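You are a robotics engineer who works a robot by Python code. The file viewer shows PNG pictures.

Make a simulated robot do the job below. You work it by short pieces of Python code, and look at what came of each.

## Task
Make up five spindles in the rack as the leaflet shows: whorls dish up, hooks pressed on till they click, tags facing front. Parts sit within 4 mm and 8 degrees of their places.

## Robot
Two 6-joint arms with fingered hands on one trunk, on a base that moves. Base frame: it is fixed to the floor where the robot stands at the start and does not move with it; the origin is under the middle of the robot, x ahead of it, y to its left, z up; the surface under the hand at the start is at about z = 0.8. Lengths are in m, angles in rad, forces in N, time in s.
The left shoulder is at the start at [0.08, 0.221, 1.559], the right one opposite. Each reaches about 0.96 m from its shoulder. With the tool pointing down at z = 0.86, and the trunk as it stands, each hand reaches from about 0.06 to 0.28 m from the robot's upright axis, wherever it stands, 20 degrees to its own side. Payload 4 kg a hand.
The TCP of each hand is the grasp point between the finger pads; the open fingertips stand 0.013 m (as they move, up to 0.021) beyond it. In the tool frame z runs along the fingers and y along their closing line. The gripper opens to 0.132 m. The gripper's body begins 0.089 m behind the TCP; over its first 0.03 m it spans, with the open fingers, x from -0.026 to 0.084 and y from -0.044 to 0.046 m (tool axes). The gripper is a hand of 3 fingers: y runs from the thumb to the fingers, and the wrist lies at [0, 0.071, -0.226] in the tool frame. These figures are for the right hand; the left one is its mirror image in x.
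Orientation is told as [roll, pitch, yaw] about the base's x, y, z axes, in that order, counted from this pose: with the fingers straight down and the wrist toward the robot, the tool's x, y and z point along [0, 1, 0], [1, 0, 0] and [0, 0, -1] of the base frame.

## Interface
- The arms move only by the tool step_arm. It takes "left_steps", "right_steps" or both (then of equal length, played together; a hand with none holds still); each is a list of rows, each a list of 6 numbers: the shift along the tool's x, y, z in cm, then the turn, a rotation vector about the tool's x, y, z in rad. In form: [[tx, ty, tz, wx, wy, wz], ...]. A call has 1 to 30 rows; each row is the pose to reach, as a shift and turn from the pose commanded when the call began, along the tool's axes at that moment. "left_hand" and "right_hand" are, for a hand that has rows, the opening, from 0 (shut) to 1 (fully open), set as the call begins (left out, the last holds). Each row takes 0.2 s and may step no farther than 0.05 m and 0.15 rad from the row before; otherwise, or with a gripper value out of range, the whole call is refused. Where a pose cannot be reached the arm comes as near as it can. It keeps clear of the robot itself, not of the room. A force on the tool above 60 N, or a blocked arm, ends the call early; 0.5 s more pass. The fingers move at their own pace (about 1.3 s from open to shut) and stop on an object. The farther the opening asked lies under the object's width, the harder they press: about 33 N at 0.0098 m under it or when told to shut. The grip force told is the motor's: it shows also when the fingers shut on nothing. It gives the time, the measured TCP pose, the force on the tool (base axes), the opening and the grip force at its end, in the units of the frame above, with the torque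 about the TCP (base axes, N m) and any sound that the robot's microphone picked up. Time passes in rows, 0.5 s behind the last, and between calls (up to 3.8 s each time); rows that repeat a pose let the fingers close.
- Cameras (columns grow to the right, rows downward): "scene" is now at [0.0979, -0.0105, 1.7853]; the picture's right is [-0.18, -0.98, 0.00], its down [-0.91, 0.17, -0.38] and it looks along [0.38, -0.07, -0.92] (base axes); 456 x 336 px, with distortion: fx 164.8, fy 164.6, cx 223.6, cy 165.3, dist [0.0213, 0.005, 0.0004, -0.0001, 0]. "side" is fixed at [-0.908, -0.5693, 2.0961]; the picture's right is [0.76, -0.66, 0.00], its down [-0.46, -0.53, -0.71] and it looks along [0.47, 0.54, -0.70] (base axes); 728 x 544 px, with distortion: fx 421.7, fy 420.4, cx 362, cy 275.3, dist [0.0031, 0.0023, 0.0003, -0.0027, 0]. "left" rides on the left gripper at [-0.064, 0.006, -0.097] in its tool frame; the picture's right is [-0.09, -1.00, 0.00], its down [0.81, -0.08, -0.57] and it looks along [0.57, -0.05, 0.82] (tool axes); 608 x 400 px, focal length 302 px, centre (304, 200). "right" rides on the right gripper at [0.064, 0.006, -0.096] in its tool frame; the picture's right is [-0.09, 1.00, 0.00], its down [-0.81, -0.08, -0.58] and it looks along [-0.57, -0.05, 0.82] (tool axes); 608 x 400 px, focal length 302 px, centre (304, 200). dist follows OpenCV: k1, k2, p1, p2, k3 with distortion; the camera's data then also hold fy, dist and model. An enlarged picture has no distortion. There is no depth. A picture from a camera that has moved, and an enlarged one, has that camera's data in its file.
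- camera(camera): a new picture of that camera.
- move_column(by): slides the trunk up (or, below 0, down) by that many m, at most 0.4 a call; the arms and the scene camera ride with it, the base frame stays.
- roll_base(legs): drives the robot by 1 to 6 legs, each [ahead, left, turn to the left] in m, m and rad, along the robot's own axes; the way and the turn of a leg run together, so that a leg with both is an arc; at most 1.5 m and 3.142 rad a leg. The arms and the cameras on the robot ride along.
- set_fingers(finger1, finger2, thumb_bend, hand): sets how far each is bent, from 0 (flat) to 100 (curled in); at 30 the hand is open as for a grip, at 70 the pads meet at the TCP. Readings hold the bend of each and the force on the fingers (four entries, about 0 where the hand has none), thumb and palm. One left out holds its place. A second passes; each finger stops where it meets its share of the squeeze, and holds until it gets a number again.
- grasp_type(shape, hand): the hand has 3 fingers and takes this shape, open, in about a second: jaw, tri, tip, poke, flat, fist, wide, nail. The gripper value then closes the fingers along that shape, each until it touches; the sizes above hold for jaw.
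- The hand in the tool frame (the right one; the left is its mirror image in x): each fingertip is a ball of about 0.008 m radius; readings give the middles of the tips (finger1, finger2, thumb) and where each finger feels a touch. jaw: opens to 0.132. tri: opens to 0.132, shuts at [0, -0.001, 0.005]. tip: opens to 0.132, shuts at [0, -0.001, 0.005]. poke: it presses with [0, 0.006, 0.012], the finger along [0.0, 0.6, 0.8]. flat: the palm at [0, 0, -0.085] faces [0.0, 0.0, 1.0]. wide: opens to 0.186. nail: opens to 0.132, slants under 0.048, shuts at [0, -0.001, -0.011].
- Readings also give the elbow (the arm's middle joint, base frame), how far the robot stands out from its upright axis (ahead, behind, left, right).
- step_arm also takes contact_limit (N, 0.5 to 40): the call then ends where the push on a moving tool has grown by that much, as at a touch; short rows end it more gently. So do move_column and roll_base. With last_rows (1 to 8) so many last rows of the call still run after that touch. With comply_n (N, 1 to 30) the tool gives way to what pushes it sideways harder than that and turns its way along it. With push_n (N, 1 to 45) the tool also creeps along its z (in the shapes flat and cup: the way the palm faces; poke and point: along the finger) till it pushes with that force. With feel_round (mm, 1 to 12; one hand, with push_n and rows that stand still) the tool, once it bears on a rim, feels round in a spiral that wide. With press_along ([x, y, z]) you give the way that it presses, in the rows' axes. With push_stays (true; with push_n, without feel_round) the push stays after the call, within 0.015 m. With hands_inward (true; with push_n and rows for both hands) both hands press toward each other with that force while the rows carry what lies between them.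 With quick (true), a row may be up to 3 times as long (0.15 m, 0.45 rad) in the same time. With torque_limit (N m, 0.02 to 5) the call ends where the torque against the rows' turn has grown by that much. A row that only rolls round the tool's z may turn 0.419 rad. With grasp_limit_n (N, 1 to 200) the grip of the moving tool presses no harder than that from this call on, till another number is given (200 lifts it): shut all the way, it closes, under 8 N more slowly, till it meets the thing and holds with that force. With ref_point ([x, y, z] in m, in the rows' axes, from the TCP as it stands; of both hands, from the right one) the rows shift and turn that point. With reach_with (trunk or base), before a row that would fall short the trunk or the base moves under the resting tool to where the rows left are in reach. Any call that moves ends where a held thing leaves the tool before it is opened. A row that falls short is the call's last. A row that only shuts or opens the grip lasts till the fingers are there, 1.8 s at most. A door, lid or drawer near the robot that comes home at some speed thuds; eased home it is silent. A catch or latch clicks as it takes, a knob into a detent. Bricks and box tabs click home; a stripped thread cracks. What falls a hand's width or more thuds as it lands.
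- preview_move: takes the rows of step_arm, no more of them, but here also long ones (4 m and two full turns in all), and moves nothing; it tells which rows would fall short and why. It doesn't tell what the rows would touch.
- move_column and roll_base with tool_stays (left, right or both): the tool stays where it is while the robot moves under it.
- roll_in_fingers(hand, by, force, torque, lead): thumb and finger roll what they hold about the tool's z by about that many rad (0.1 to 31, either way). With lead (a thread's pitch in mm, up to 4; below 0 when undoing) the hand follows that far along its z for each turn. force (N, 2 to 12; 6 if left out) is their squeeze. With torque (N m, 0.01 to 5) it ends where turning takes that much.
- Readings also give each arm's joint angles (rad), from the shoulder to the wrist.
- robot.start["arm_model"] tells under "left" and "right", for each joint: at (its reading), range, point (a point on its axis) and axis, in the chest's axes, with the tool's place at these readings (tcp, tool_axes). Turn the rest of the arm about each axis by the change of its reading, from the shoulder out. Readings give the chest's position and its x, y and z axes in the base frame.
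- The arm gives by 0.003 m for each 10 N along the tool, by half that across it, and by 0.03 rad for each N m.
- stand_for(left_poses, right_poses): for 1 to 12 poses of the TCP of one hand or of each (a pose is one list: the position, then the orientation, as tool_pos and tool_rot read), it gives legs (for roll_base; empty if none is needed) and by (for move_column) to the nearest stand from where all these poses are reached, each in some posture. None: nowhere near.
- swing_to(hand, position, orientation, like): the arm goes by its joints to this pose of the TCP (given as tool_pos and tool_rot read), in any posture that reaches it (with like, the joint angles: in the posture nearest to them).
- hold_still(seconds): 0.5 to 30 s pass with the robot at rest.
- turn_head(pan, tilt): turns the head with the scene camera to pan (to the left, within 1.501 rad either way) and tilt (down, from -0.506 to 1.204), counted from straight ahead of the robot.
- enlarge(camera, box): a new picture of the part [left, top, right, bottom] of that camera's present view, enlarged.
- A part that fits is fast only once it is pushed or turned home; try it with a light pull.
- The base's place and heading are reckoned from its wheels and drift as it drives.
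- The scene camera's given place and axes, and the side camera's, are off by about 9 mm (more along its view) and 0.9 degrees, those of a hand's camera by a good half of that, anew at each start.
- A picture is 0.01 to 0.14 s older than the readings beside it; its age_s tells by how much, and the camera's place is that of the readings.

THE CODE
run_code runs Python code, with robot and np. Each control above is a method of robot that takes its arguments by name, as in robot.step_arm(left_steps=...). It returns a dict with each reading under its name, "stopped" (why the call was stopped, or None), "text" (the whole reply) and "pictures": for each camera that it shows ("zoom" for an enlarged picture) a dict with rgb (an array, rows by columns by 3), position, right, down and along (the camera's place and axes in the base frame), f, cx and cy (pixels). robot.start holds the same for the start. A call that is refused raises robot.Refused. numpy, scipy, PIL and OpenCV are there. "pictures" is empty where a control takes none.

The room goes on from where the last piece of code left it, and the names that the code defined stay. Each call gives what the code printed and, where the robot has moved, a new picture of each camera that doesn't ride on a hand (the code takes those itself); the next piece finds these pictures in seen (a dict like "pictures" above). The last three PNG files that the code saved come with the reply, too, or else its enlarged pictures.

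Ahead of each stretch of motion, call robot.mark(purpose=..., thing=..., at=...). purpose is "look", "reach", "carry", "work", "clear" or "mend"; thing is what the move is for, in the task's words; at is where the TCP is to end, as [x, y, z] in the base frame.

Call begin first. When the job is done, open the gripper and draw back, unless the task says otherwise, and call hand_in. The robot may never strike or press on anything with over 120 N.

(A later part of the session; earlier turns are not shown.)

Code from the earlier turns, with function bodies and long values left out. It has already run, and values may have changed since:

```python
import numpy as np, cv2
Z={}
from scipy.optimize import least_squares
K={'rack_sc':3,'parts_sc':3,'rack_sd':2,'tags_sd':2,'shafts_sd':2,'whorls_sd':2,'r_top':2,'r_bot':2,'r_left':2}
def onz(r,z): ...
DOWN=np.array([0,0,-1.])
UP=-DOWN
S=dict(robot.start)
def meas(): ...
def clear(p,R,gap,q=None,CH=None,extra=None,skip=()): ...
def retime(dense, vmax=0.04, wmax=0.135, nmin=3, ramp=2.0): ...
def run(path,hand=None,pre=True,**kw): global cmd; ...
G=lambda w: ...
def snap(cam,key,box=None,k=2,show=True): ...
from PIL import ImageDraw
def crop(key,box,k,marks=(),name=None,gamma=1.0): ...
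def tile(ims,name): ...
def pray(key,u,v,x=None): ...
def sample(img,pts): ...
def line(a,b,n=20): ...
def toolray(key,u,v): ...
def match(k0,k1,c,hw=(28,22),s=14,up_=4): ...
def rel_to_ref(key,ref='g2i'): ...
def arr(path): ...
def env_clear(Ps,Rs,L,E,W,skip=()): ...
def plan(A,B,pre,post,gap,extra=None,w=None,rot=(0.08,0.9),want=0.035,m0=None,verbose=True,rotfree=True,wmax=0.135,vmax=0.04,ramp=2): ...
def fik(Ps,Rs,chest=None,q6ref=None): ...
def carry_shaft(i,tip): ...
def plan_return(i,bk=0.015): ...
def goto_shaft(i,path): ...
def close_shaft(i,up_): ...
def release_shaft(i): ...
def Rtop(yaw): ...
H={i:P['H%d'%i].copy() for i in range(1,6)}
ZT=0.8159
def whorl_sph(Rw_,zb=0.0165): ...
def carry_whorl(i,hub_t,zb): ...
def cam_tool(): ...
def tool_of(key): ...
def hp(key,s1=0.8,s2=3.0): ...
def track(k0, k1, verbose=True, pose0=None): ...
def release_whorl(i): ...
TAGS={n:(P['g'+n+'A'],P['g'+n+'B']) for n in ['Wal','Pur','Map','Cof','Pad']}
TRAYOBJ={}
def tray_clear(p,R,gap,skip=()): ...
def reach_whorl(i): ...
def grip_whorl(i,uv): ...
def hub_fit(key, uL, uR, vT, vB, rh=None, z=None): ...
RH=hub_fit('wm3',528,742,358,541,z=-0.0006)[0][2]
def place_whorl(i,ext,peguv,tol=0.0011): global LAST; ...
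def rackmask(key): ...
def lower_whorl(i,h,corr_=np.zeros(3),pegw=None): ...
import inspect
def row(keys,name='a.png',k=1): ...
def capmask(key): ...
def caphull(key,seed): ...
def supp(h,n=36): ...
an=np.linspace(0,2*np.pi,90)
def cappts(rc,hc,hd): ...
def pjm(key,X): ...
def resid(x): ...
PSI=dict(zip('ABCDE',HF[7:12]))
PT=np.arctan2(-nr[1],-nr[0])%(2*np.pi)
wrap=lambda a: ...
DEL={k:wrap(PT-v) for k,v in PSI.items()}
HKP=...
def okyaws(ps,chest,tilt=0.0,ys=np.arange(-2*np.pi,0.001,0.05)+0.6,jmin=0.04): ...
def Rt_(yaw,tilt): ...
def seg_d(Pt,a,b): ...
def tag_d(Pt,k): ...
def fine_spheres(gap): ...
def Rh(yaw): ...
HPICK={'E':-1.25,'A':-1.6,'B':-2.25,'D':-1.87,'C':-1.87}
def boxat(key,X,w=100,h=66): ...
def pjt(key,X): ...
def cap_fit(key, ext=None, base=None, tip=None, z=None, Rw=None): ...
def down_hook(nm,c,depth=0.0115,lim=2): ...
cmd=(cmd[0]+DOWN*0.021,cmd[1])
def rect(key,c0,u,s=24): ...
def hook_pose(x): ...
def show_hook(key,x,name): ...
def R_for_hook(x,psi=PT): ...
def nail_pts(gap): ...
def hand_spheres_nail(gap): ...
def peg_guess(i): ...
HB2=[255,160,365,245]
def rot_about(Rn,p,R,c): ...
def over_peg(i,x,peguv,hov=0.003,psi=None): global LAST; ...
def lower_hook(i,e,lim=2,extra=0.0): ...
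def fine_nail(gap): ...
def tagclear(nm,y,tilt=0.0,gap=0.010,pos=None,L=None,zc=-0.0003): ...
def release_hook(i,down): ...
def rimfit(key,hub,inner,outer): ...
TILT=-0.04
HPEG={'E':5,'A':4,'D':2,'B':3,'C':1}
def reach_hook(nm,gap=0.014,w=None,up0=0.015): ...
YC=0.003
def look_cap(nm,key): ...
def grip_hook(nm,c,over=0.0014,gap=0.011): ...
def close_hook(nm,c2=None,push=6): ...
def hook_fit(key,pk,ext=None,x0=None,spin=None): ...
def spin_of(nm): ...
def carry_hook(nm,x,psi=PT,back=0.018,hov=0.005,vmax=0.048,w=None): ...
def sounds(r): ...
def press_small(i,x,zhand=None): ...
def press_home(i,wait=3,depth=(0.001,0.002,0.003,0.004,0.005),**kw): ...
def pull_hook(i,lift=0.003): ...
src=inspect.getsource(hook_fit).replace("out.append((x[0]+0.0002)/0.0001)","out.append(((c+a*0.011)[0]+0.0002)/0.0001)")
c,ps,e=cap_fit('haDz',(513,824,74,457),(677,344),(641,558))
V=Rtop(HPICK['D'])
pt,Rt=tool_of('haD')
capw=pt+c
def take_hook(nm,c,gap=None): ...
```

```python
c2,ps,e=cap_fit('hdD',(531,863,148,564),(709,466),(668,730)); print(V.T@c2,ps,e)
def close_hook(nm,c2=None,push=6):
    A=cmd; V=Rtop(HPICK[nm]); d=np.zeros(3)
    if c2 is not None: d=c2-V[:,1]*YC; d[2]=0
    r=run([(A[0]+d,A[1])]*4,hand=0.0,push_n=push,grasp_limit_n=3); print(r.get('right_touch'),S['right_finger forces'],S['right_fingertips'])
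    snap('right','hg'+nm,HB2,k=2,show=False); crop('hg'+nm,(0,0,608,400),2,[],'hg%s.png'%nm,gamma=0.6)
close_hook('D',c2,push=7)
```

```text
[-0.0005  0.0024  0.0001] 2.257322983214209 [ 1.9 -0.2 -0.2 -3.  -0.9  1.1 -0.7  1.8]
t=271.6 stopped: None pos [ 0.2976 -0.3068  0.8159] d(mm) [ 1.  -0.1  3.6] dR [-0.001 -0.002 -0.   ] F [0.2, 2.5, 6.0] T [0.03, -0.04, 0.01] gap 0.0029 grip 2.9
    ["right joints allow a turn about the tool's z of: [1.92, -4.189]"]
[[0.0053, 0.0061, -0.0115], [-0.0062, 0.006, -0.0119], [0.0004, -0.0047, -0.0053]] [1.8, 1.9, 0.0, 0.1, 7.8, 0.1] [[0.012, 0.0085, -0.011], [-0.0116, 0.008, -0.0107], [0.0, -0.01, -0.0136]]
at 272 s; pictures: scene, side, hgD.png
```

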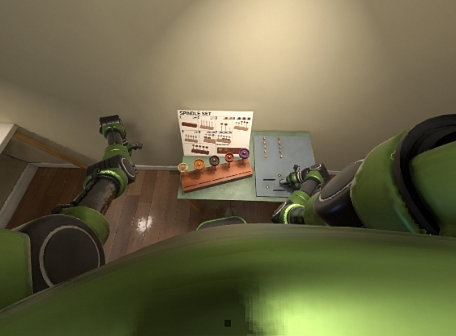

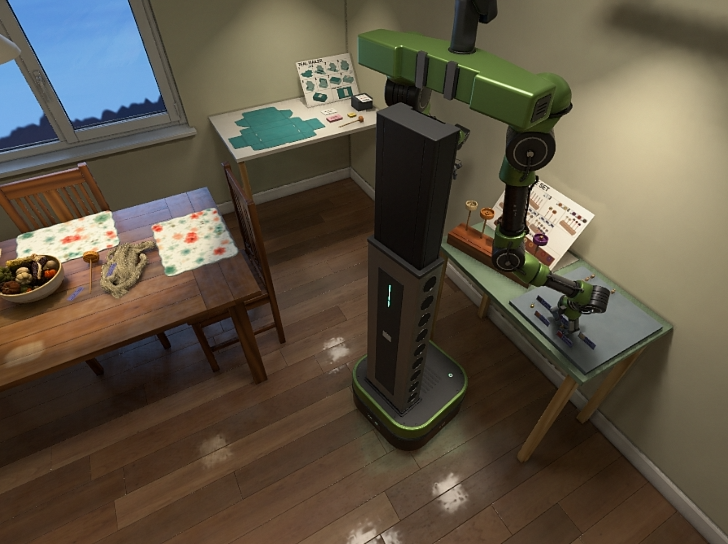

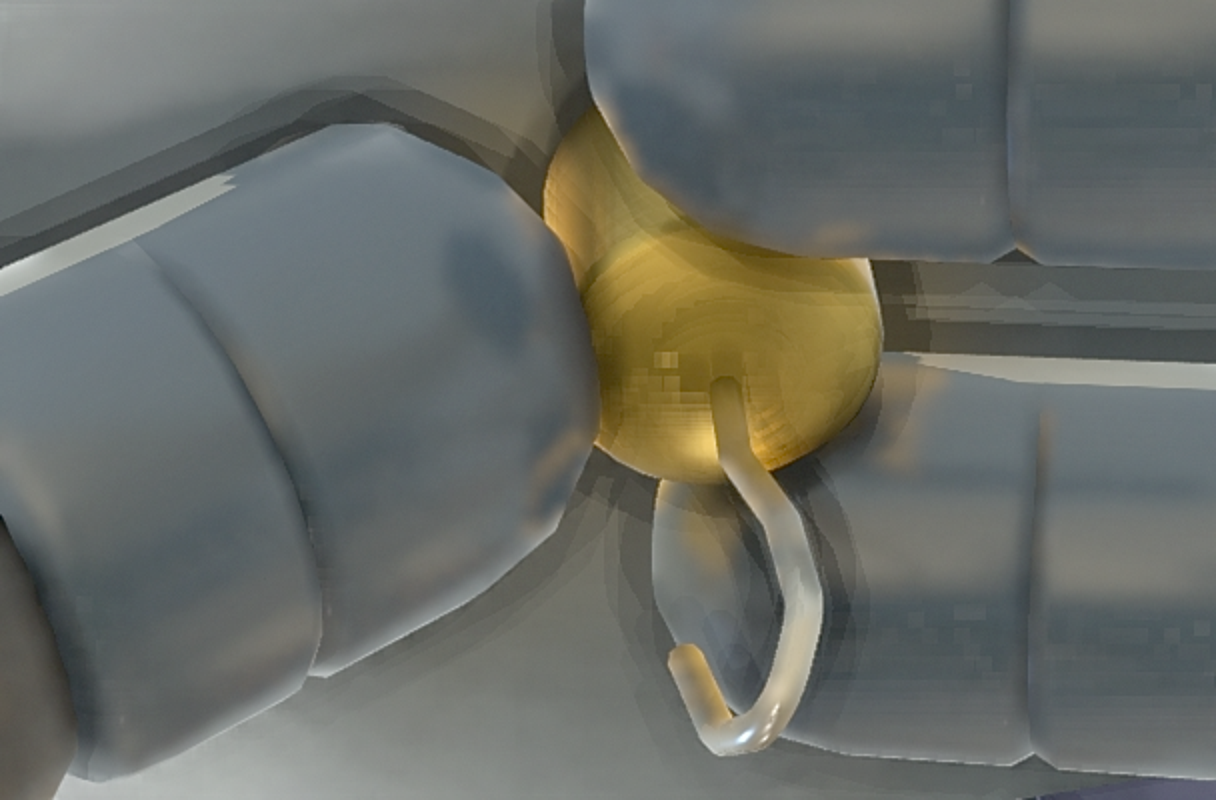

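```python
xg=hook_fit('hgD',dict(base=(726,388),kink=(736,458),knee=(786,517),sh=(804,603),tip=(685,657)),(543,884,None,484),spin=spin_of('D')); print('true up',cmd[1].T@UP)
del TRAYOBJ['hookD']
xD=np.array([0.0,0.0036,0.0003,-0.055,0,xg[5]])
carry_hook('D',xD)
```

```text
bottom [-0.22  2.91 -1.32] up [ 0.008  0.041 -0.999] open [-0.83 -0.55 -0.03] res [-0.9 -0.3 -0.6 -1.6 -3.   0.1  3.6 -1.1  0.   1.5  3.  -2.2 -0.1  0.6  0. ]
true up [-0.0001  0.0398 -0.9992]
rows 16 elbow 0.044 jm 0.12 dq 0.15 qend [-0.62  0.29  0.    1.46  0.76 -1.73  1.66] {'sp1': 0.039, 'sp2': 0.032, 'sp3': 0.036, 'sp4': 0.038, 'sp5': 0.037}
t=276.0 stopped: None pos [0.425  0.2659 1.0171] d(mm) [-0.8 -1.5  0.8] dR [-0.005  0.002 -0.001] F [-0.3, 0.5, -0.1] T [0.03, 0.01, 0.0] gap 0.002 grip 2.0
    ["right joints allow a turn about the tool's z of: [1.222, -0.349]"]
[1.4, 1.4, 0.0, 0.1, 1.3, 0.0] [[0.0051, 0.006, -0.0108], [-0.0047, 0.0058, -0.0108], [-0.0004, -0.0016, -0.0115]]
at 276 s; pictures: scene, side, a.png, b.png
```

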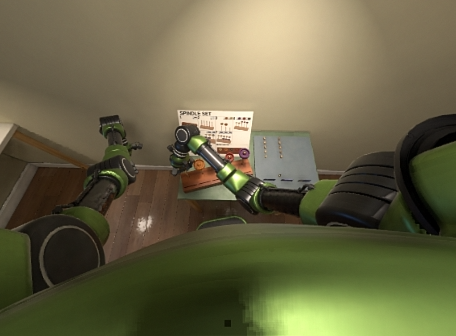

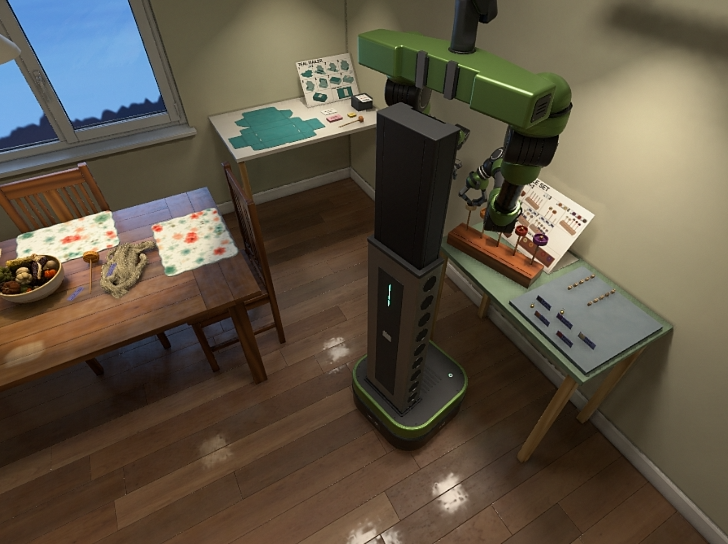

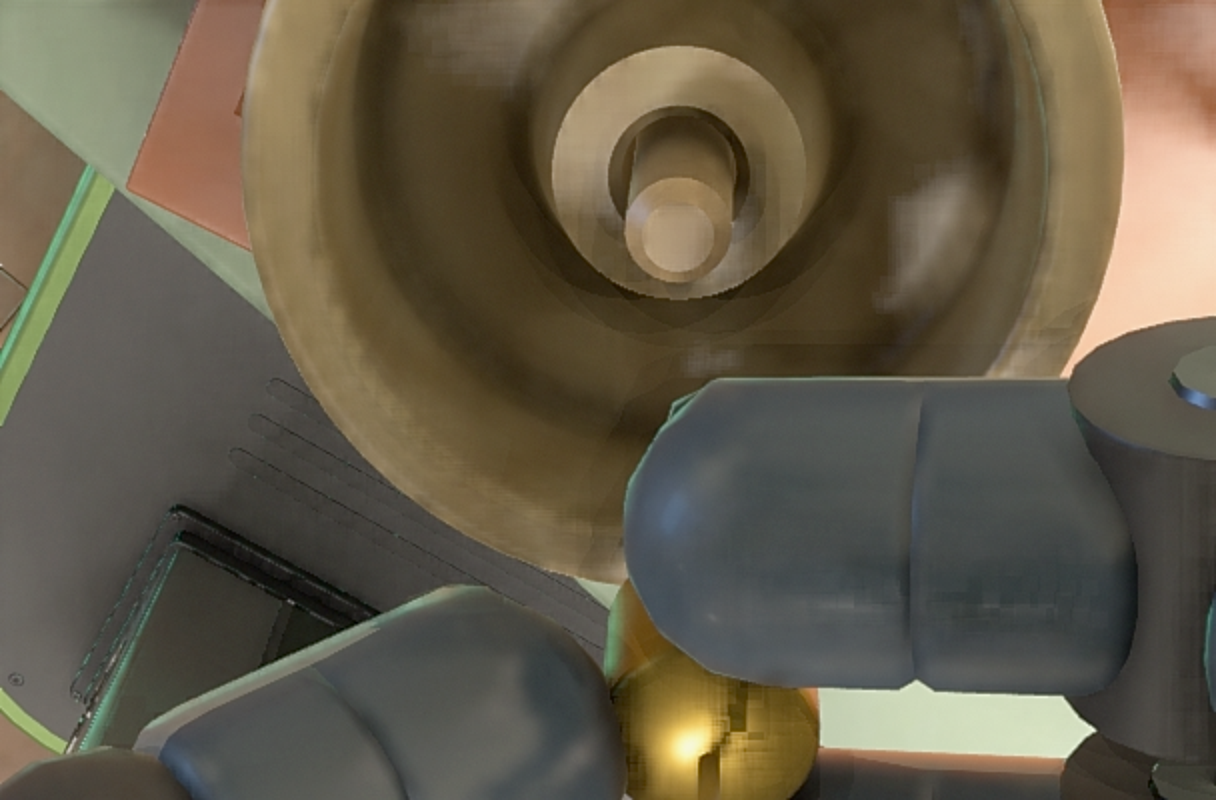

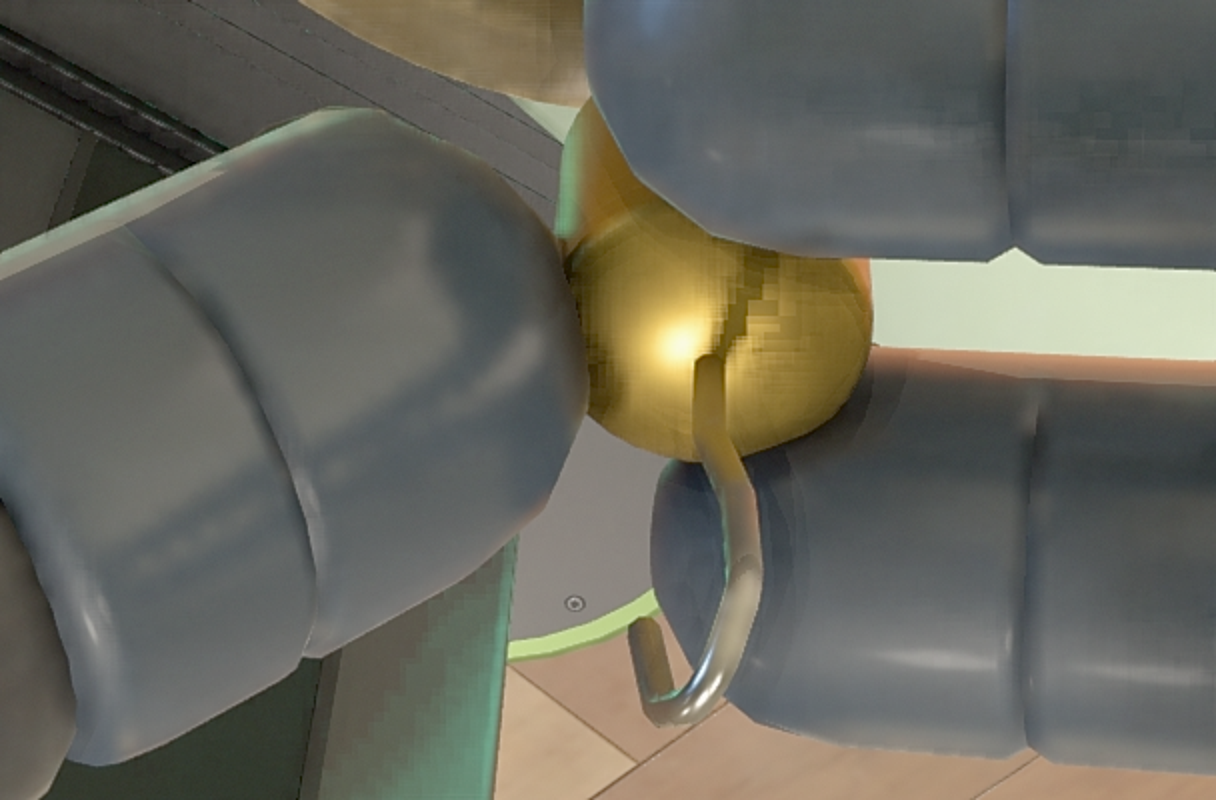

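```python
xD=hook_fit('hp1h',dict(base=(709,366),kink=(710,434),knee=(738,492),sh=(745,575),tip=(644,629)),(556,873,None,463),spin=xg[5])
over_peg(1,xD,(678,238))
pegw,c_,e=LAST
```

```text
bottom [-0.48  3.78  0.24] up [ 0.017 -0.056 -0.998] open [-0.84 -0.55  0.02] res [ 2.8  0.6  0.5 -1.1 -0.3  0.7 -0.1 -0.2 -0.3 -0.2 -3.5  0.8 -0.4 -1.  -0.3]
peg [0.4434 0.276  1.0088] lean [1.2 0.4] in tool [20.9  3.7  7.9]
level by [ 0.0116 -0.0128  0.    ]
t=277.2 stopped: None pos [0.4418 0.2795 1.01  ] d(mm) [-0.1 -0.5 -1.5] dR [-0.002 -0.003 -0.002] F [-0.3, -0.5, 0.3] T [-0.03, -0.05, -0.02] gap 0.002 grip 1.9
    ["right joints allow a turn about the tool's z of: [1.222, -0.524]"]
track n 4717 corr 0.62 dx [ 0.18  3.22 -0.69] drot [-0.0134 -0.0009 -0.0008]
peg - cap (base, mm) [ 0.23 -2.77 -0.74] tool [-1.51  2.36  0.63]
at 277 s; pictures: scene, side, b.png, a.png
```

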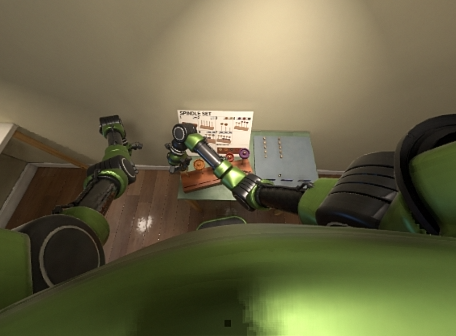

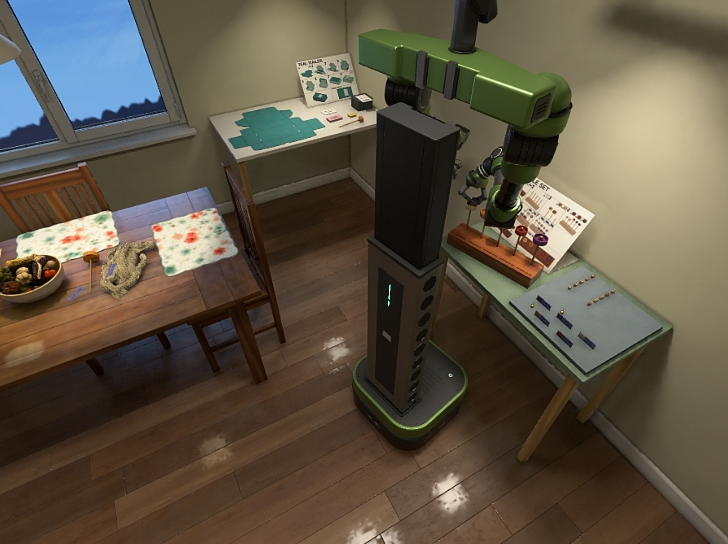

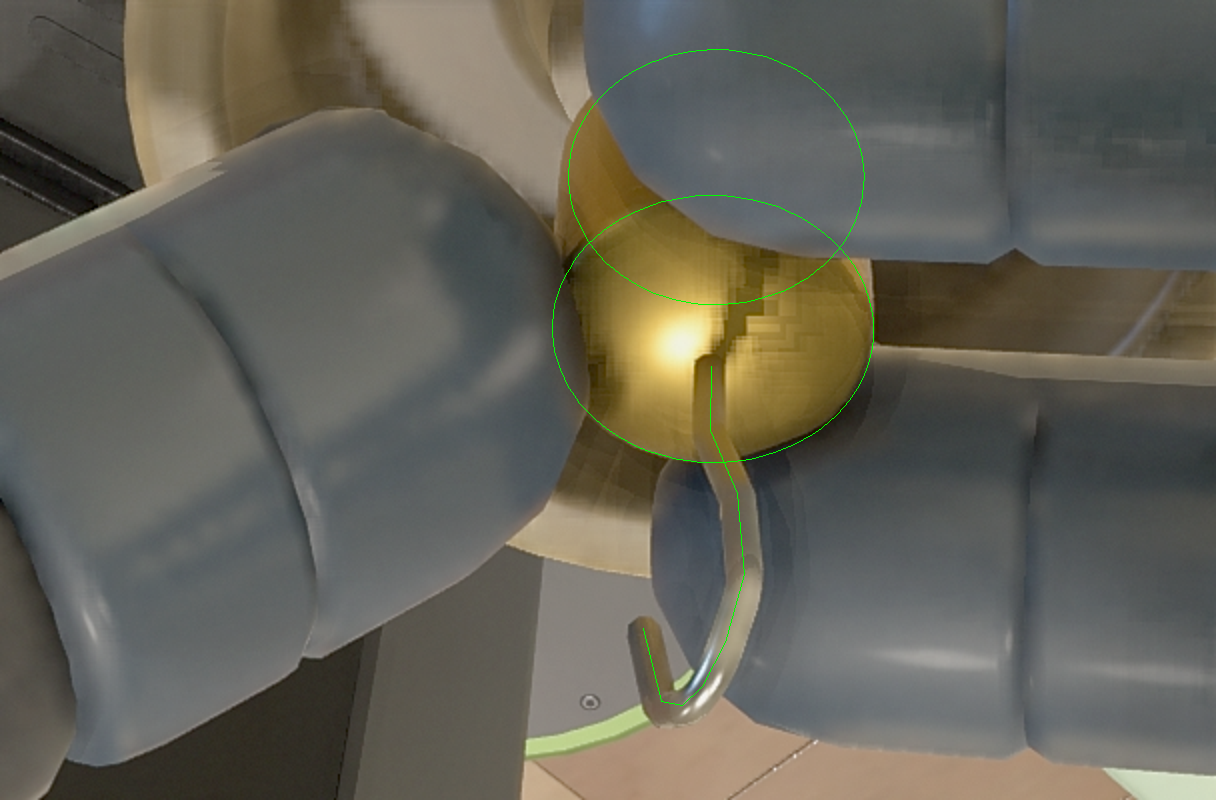

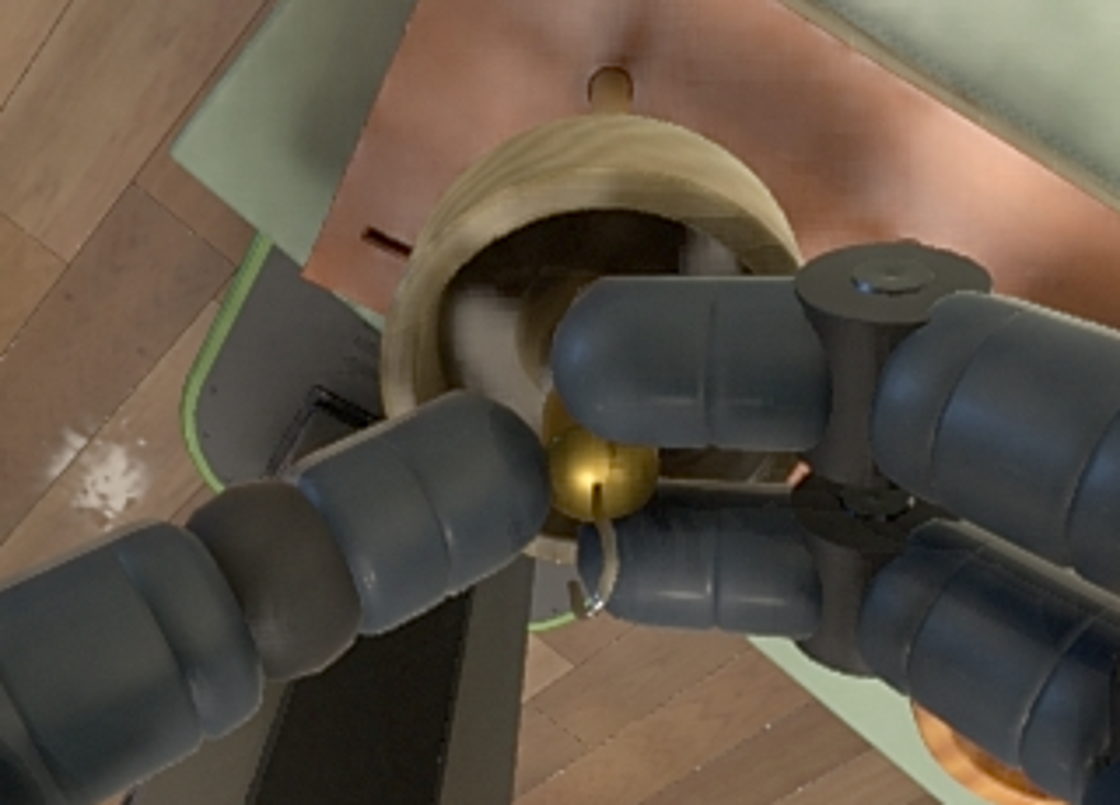

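```python
snap('right','hh1z',[235,85,405,235],k=2,show=False)
def rim_edges(key,c0,ax,R_,hgt,span=6):
    # edge points of a circle (tool frame) by the strongest radial step near the prediction
    im=cv2.GaussianBlur(np.asarray(Z[key]['rgb']).astype(np.float32),(0,0),1.0); u=np.cross([0,1,0],ax); u/=np.linalg.norm(u); w=np.cross(ax,u); out=[]
    for t in np.linspace(0,2*np.pi,120,endpoint=False):
        d=np.cos(t)*u+np.sin(t)*w; rr=R_+np.linspace(-span,span,49)*1e-4*2.5; uv=pjt(key,c0+ax*hgt+rr[:,None]*d)/K[key]
        if uv.min()<2 or uv[:,0].max()>605 or uv[:,1].max()>397: continue
        pr=np.stack([sample(im[...,k],uv) for k in range(3)],1); g=np.linalg.norm(np.diff(pr,axis=0),axis=1); j=g.argmax(); out.append((t,*(0.5*(uv[j]+uv[j+1])*K[key]),g[j]))
    return np.array(out)
def draw_circ(key,c0,ax,circs,name,pts=()):
    im=crop(key,(0,0,608,400),2,[],gamma=0.7); d=ImageDraw.Draw(im); u=np.cross([0,1,0],ax); u/=np.linalg.norm(u); w=np.cross(ax,u)
    for R_,hg in circs: d.line([tuple(q) for q in pjt(key,c0+ax*hg+R_*(np.cos(an)[:,None]*u+np.sin(an)[:,None]*w))],fill='lime')
    for q in pts: d.ellipse([q[0]-2,q[1]-2,q[0]+2,q[1]+2],outline='red')
    im.save(name)
pt0,Rt0=tool_of('hp1z'); peg0=Rt0.T@(pegw-pt0); ax0=Rt0.T@UP
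draw_circ('hp1z',peg0,ax0,[(RH,-0.0088),(0.0245,-0.0035),(0.0208,-0.0027)],'a.png')
pt1,Rt1=tool_of('hh1z'); peg1=Rt1.T@(pegw-pt1); ax1=Rt1.T@UP; print(peg0,peg1)
draw_circ('hh1z',peg1,ax1,[(RH,-0.0088),(0.0245,-0.0035),(0.0208,-0.0027)],'b.png')
```

```text
[0.0209 0.0037 0.0079] [-0.0006  0.0048  0.0012]
at 277 s; pictures: a.png, b.png
```

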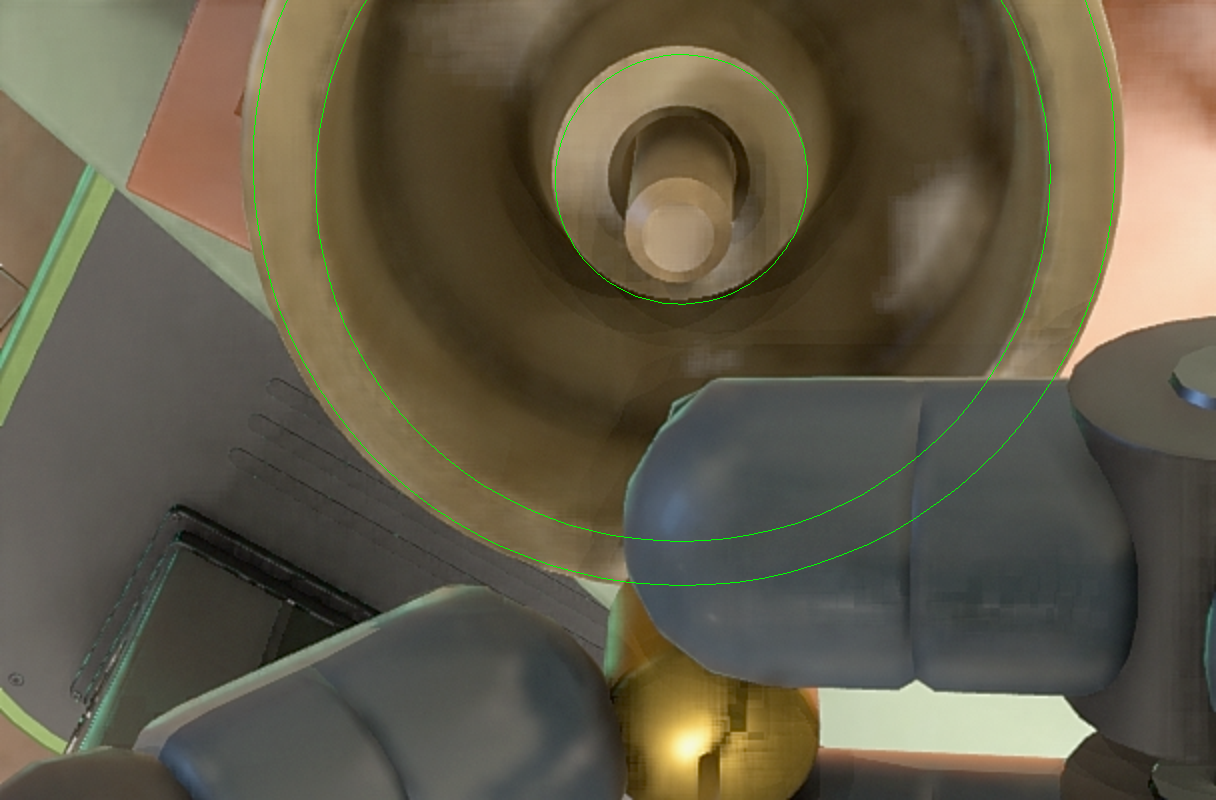

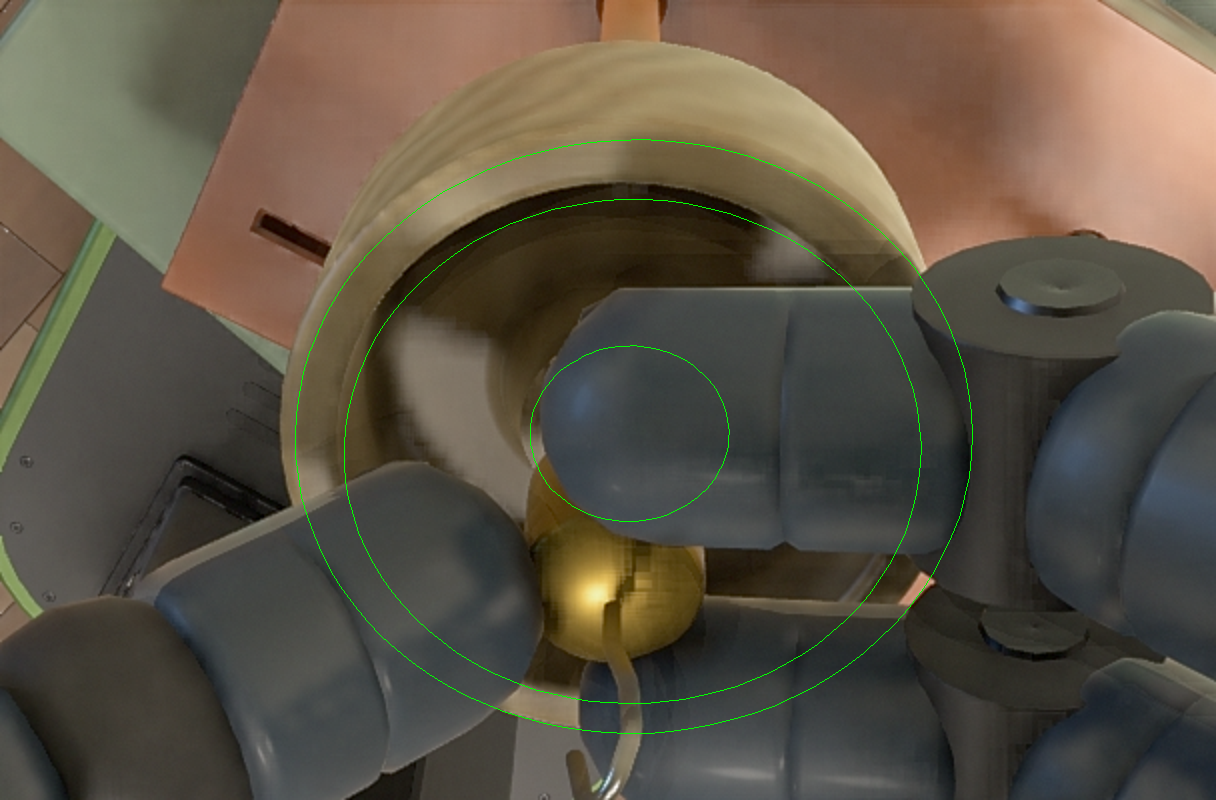

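```python
def onplane(key,uv,p0,ax):
    o,d=toolray(key,*uv); return o+d*((p0-o)@ax)/(d@ax)
def circ_res(key,pts,c0,ax,R_,hg):
    return np.array([np.linalg.norm(onplane(key,q,c0+ax*hg,ax)-(c0+ax*hg))-R_ for q in pts])*1000
def refine(key,pts,c0,ax,hg):
    im=cv2.GaussianBlur(np.asarray(Z[key]['rgb']).astype(np.float32),(0,0),0.8); cc=pjt(key,c0+ax*hg)[0]; out=[]
    for q in np.array(pts,float):
        d=(q-cc)/np.linalg.norm(q-cc); uv=(q+np.linspace(-7,7,29)[:,None]*d)/K[key]; pr=np.stack([sample(im[...,k],uv) for k in range(3)],1); g=np.linalg.norm(pr[2:]-pr[:-2],axis=1); out.append(uv[1+g.argmax()]*K[key])
    return np.array(out)
pA=refine('hp1z',[(242,150),(250,60),(262,280),(305,378),(400,488),(500,550),(590,579),(1124,150),(1116,50),(1100,305),(1076,360)],peg0,ax0,-0.0035)
s=least_squares(lambda x:np.r_[circ_res('hp1z',pA,peg0+[x[0],x[1],0],ax0,x[2],-0.0038)],[0,0,0.0248],x_scale=1e-3); print(s.x*1000,np.round(s.fun,2)); off=np.array([s.x[0],s.x[1],0]); Ro=s.x[2]
pB=refine('hh1z',[(280,420),(283,380),(287,495),(502,708),(540,720),(575,728),(903,594),(917,574)],peg1,ax1,-0.0035)
for zpr in (0.0012,0.0022,0.003):
    s=least_squares(lambda x:np.r_[circ_res('hh1z',pB,np.array([x[0],x[1],zpr])+off,ax1,Ro,-0.0038)],[0,0.004],x_scale=1e-3); print(zpr,s.x*1000,np.round(s.fun,2))
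s=least_squares(lambda x:np.r_[circ_res('hh1z',pB,np.array(x)+off,ax1,Ro,-0.0038)],[0,0.004,0.002],x_scale=1e-3); print(s.x*1000,np.round(s.fun,2))
print('cap',c_*1000)
```

```text
[ 0.1096 -0.0259 25.1828] [ 0.01  0.06 -0.05  0.01 -0.01  0.02 -0.07 -0.19  0.08 -0.2   0.35]
0.0012 [0.2885 4.2055] [-0.32 -0.29 -0.27  0.06  0.08  0.19 -0.43 -0.48]
0.0022 [-0.5533  4.0747] [-0.16 -0.09 -0.18  0.01  0.02  0.14 -0.22 -0.24]
0.003 [-1.2227  3.9711] [-0.04  0.07 -0.11 -0.03 -0.02  0.11 -0.04 -0.04]
[-1.3288  3.9547  3.1271] [-0.01  0.09 -0.09 -0.04 -0.02  0.1  -0.01 -0.01]
cap [-0.4848  3.7775  0.2371]
at 277 s; pictures: none, as the robot has not moved
```

```python
e=cmd[1]@np.array([-0.0002,0.0002,0.0023]); print(e)
r=lower_hook(1,e,extra=-0.0005)
show_hook('hl1h',xD,'b.png'); crop('hl1',(150,60,470,290),3.5,[],'a.png',gamma=0.7)
```

```text
[-0.0001 -0.0002 -0.0023]
t=279.0 stopped: None pos [0.4418 0.2799 1.0019] d(mm) [-0.   0.   0.7] dR [-0.001 -0.002  0.001] F [0.6, -0.8, 1.3] T [-0.02, 0.01, -0.02] gap 0.002 grip 1.8
    ["right joints allow a turn about the tool's z of: [1.222, -0.524]"]
went 0.010310713962131679 top at 0.0023107139621316546 [1.7, 2.5, 0.0, 0.0, 1.8, 0.0] [[0.007, 0.0085, -0.0095], [-0.0093, 0.0115, -0.0093], [-0.0004, -0.0053, -0.0106]] []
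at 279 s; pictures: scene, side, b.png, a.png
```

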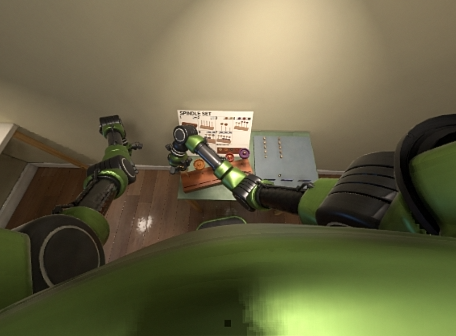

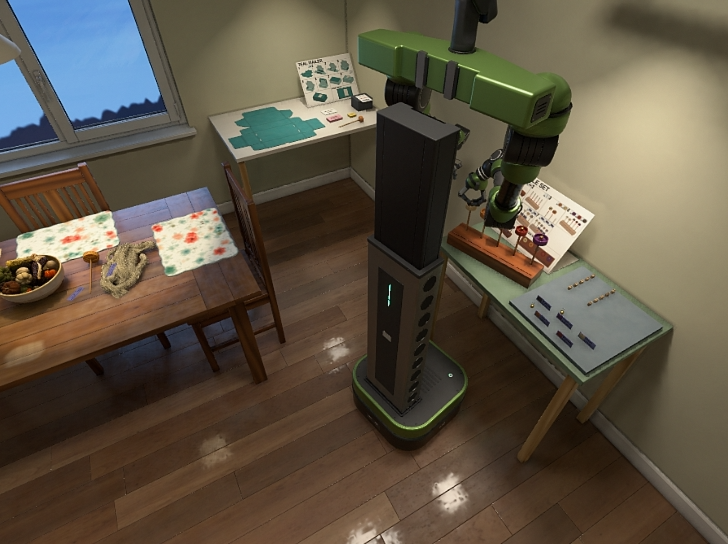

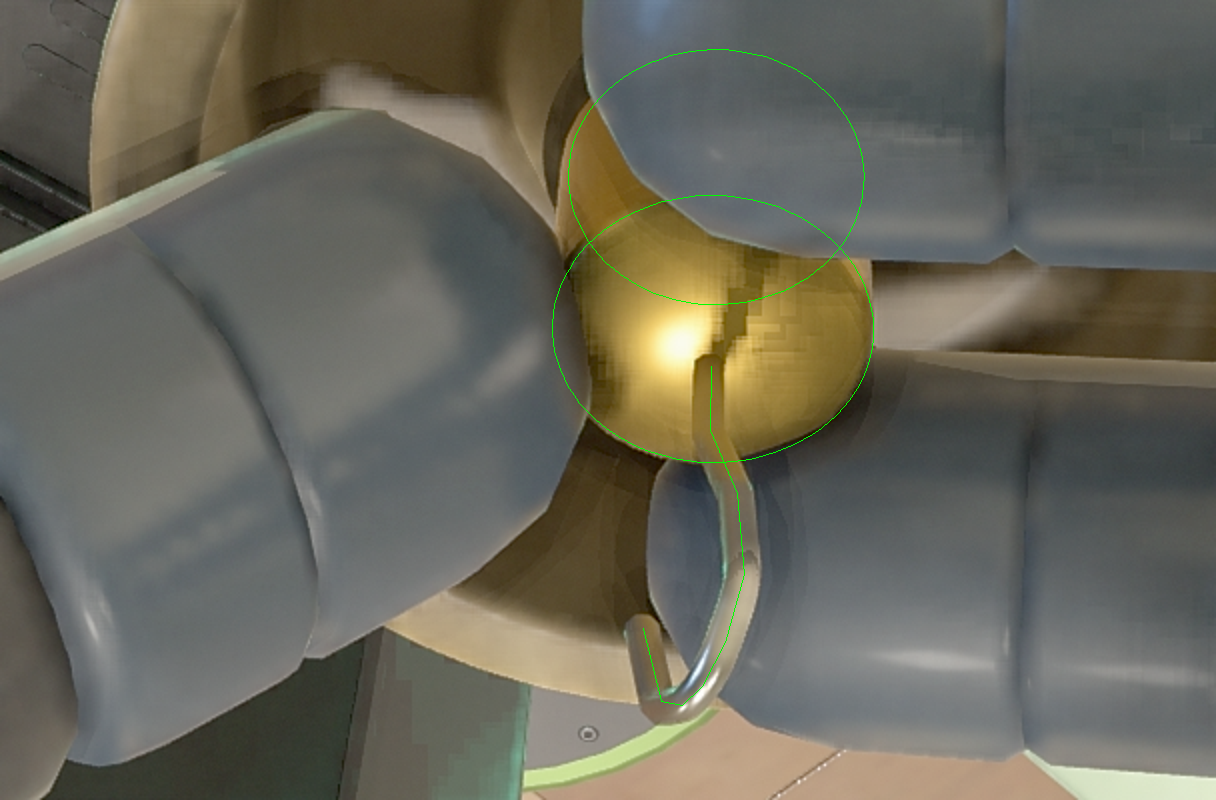

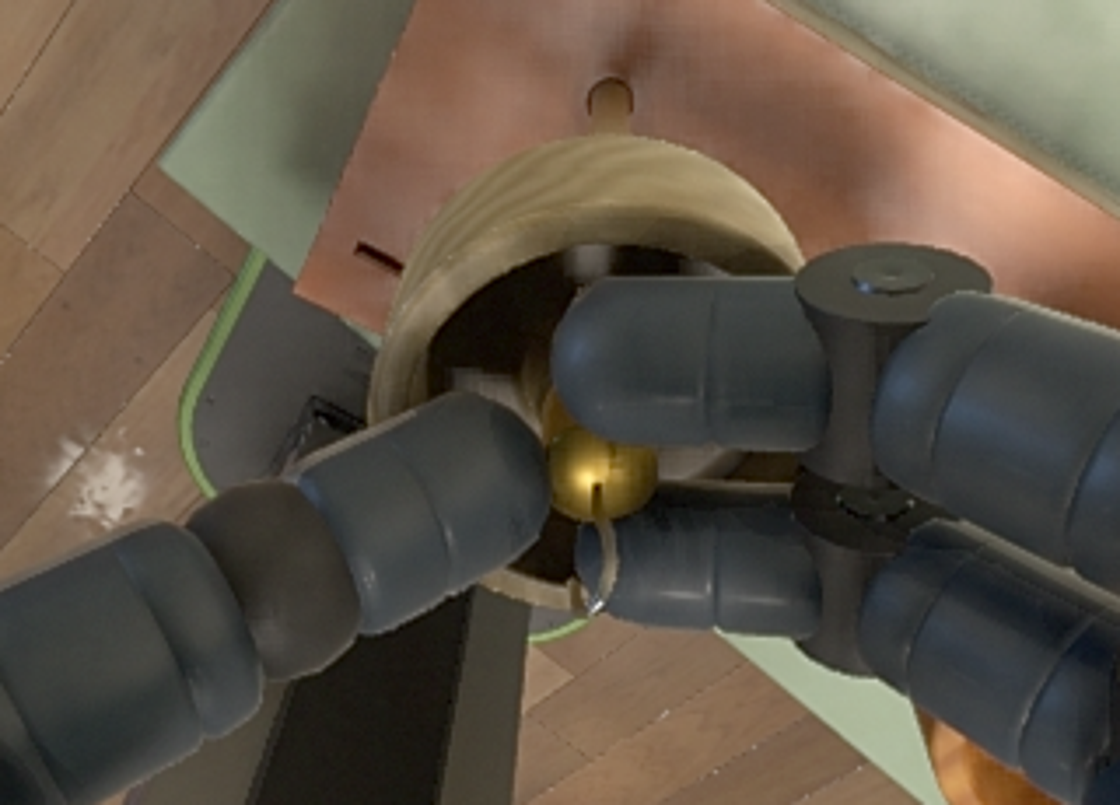

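```python
def press_small(i,x,zhand=1.004,tilt=-0.03):
    A=cmd; c,u,a=hook_pose(x); axis=A[0]+A[1]@(c+a*0.011); yaw=np.arctan2(A[1][1,1],A[1][0,1]); R=Rt_(yaw,tilt)
    p=axis-R@np.array([-0.0002,0.0034,-0.008]); p[2]=zhand
    robot.mark(purpose='work',thing='hook',at=list(map(float,p+DOWN*0.002)))
    run(retime(line(A,(p,R)),vmax=0.01,wmax=0.07,ramp=1,nmin=2),hand=G(0.0062),grasp_limit_n=4.5)
    snap('right','hq%dh'%i,HB2,k=2,show=False); crop('hq%dh'%i,(0,0,608,400),2,[],'a.png',gamma=0.6); print(S['right_finger forces'])
    r=run([cmd]*3,hand=0.0,grasp_limit_n=4.5); print(S['right_finger forces'],r.get('right_touch'))
    return press_home(i,wait=0,depth=(0.001,0.002,0.003,0.004,0.005,0.0056))
r=press_small(1,xD)
```

```text
t=280.2 stopped: None pos [0.442  0.2791 1.0045] d(mm) [ 0.  -0.1  0.5] dR [ 0.    -0.004 -0.001] F [-0.5, 0.1, -0.9] T [0.01, -0.01, -0.03] gap 0.0066 grip 0.1
    ["right joints allow a turn about the tool's z of: [1.222, -0.524]"]
[0.8, 0.8, 0.1, 0.0, 0.0, 0.0]
t=282.3 stopped: None pos [0.4421 0.279  1.0045] d(mm) [ 0.1 -0.2  0.5] dR [ 0.    -0.004 -0.001] F [-0.7, 0.3, 0.6] T [0.02, 0.01, 0.01] gap 0.0 grip 4.5
    ["right joints allow a turn about the tool's z of: [1.222, -0.524]"]
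[3.2, 2.2, 0.1, 0.0, 3.2, 0.0] [[0.0062, 0.0055, -0.0105], [-0.0042, 0.0061, -0.0098], [-0.0002, -0.0015, -0.0116]]
t=283.8 stopped: None pos [0.4419 0.2788 1.0009] d(mm) [-0.1 -0.4  2.5] dR [ 0.    -0.004 -0.001] F [-0.4, -0.1, 3.6] T [0.01, 0.0, 0.0] gap 0.0 grip 4.8
    ["right joints allow a turn about the tool's z of: [1.222, -0.524]", 'heard: snap']
went 0.005600000000000049 [4.1, 3.4, 0.0, 0.1, 4.7, 0.0] [[0.0069, 0.0066, -0.0089], [-0.0075, 0.0069, -0.0086], [-0.0001, -0.0026, -0.0103]] ['heard: snap']
at 284 s; pictures: scene, side, a.png, b.png
```

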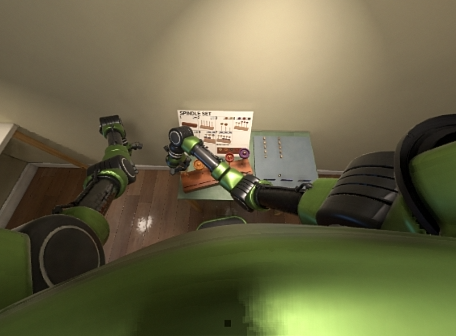

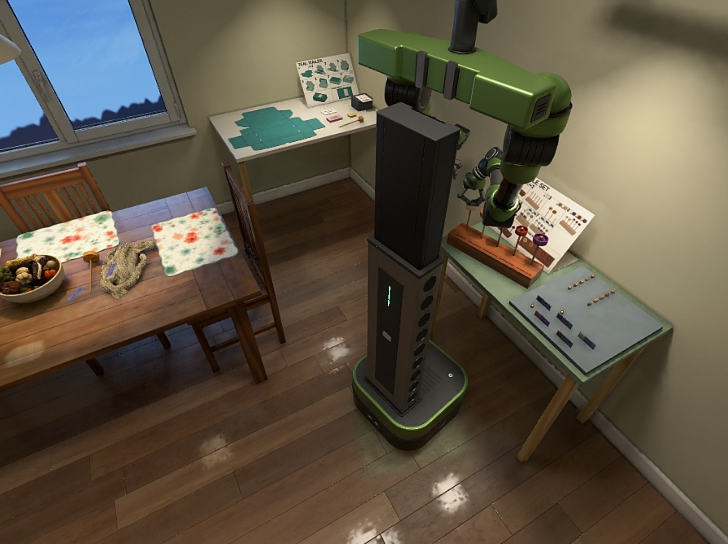

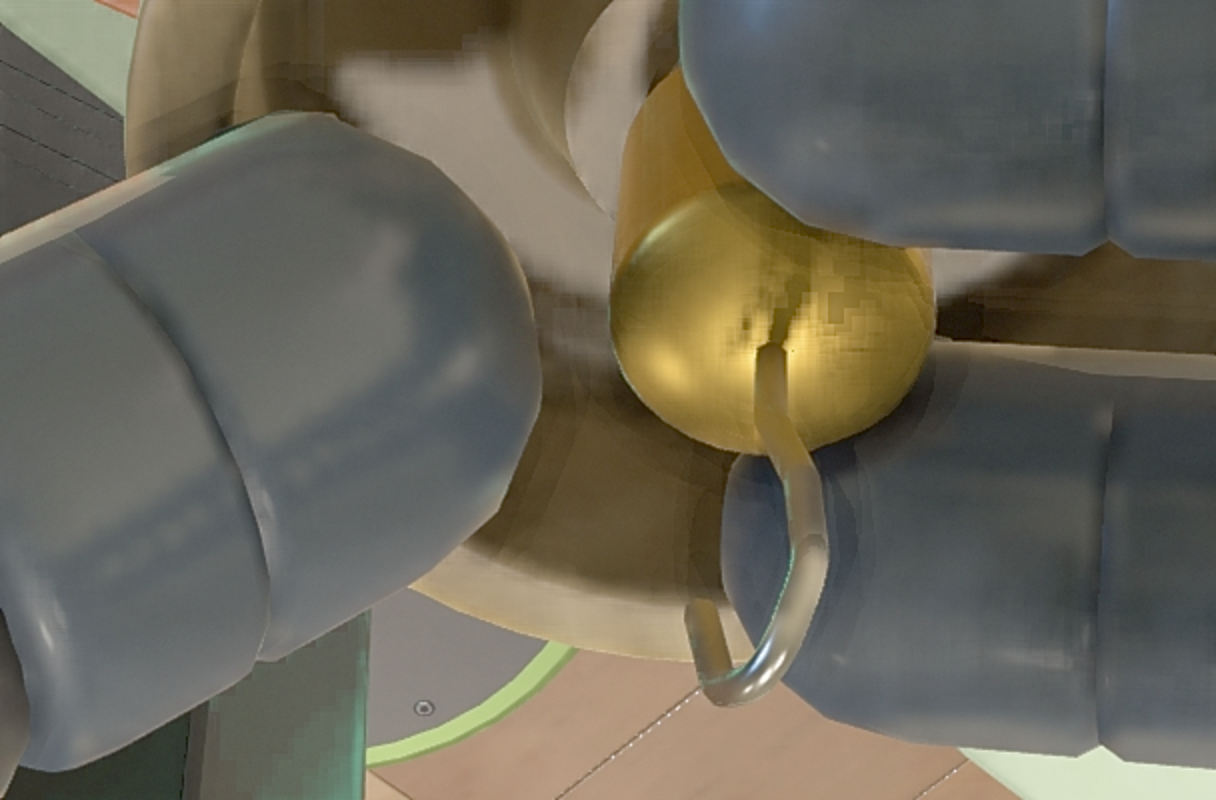

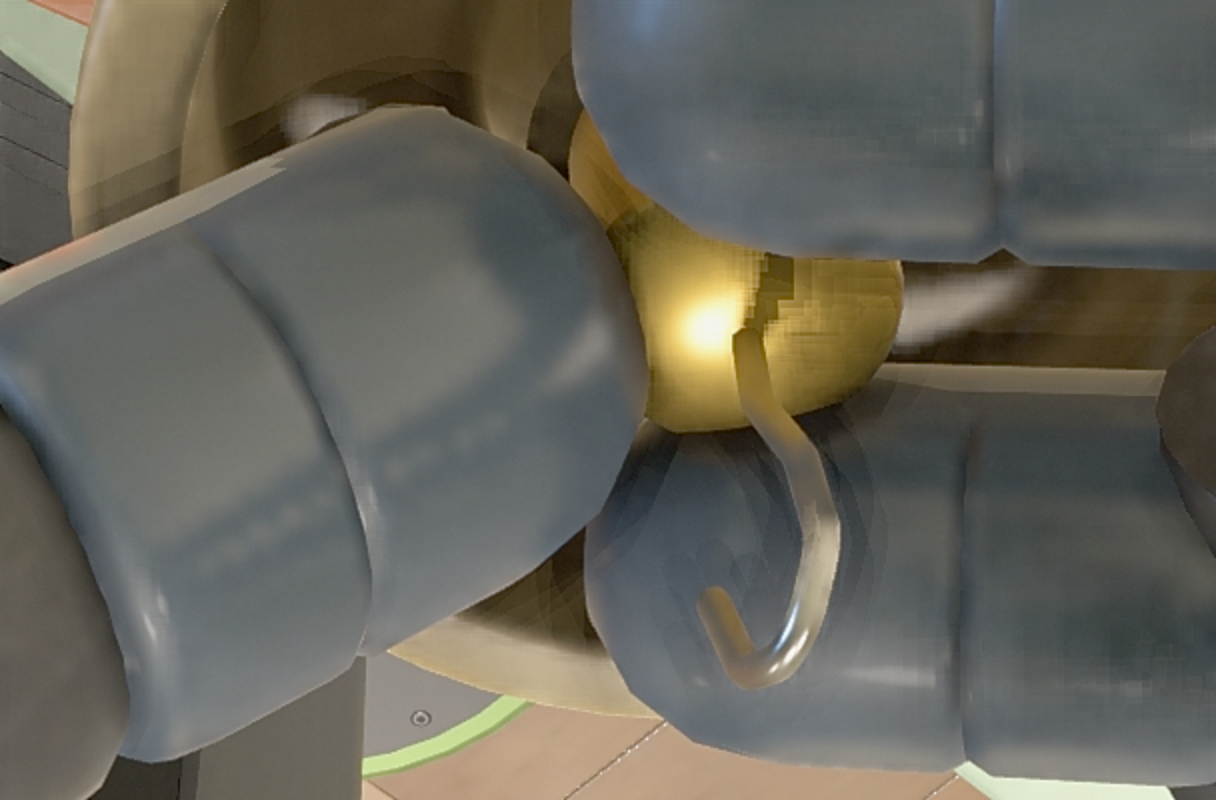

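```python
def pull_hook(i,lift=0.0035):
    A=cmd; un=max(meas()[0][2]-A[0][2],0.0); un=0.5*un+0.5*max(S['right_force'][2],0)/2200; tot=un+lift; z0=meas()[0][2]
    r=run([(A[0]+UP*tot*f,A[1]) for f in (0.3,0.7,1)],grasp_limit_n=3); print(S['right_finger forces'],r.get('right_touch'),'rose',meas()[0][2]-z0)
    snap('right','hu%d'%i,k=2,show=False); snap('right','hu%dh'%i,HB2,k=2,show=False)
    tile([crop('hk%d'%i,(200,60,420,260),3,gamma=0.7),crop('hu%d'%i,(200,60,420,260),3,gamma=0.7)],'a.png')
    tile([crop('hk%dh'%i,(0,0,608,400),1.3,gamma=0.7),crop('hu%dh'%i,(0,0,608,400),1.3,gamma=0.7)],'b.png')
x_=hook_fit('hk1h',dict(base=(748,340),kink=(757,405),knee=(802,452),sh=(821,532),tip=(713,599)),(568,903,None,None)); c,u,a=hook_pose(x_); uw=cmd[1]@u; print('open side',np.arctan2(uw[1],uw[0])%(2*np.pi),PT,cmd[1]@a)
pull_hook(1)
```

```text
bottom [-0.47  3.91  1.42] up [ 0.033  0.036 -0.999] open [-0.86 -0.51 -0.05] res [-1.4 -0.1 -0.3 -1.6 -1.6  0.8  2.5 -1.2  0.4  1.1  3.2 -2.7  1. ]
open side 3.2669414642719308 3.2112100772168577 [0.0299 0.0159 0.9994]
t=285.4 stopped: None pos [0.4418 0.2779 1.003 ] d(mm) [-0.2 -1.3 -1. ] dR [ 0.    -0.004 -0.001] F [0.4, -0.5, -0.8] T [0.0, -0.01, 0.0] gap 0.0 grip 3.1
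    ["right joints allow a turn about the tool's z of: [1.222, -0.524]"]
[3.0, 2.2, 0.0, 0.0, 2.2, 0.1] [[0.0067, 0.0056, -0.0103], [-0.0051, 0.0055, -0.0092], [0.0001, -0.0008, -0.0112]] rose 0.0020999999999999908
at 285 s; pictures: scene, side, a.png, b.png
```

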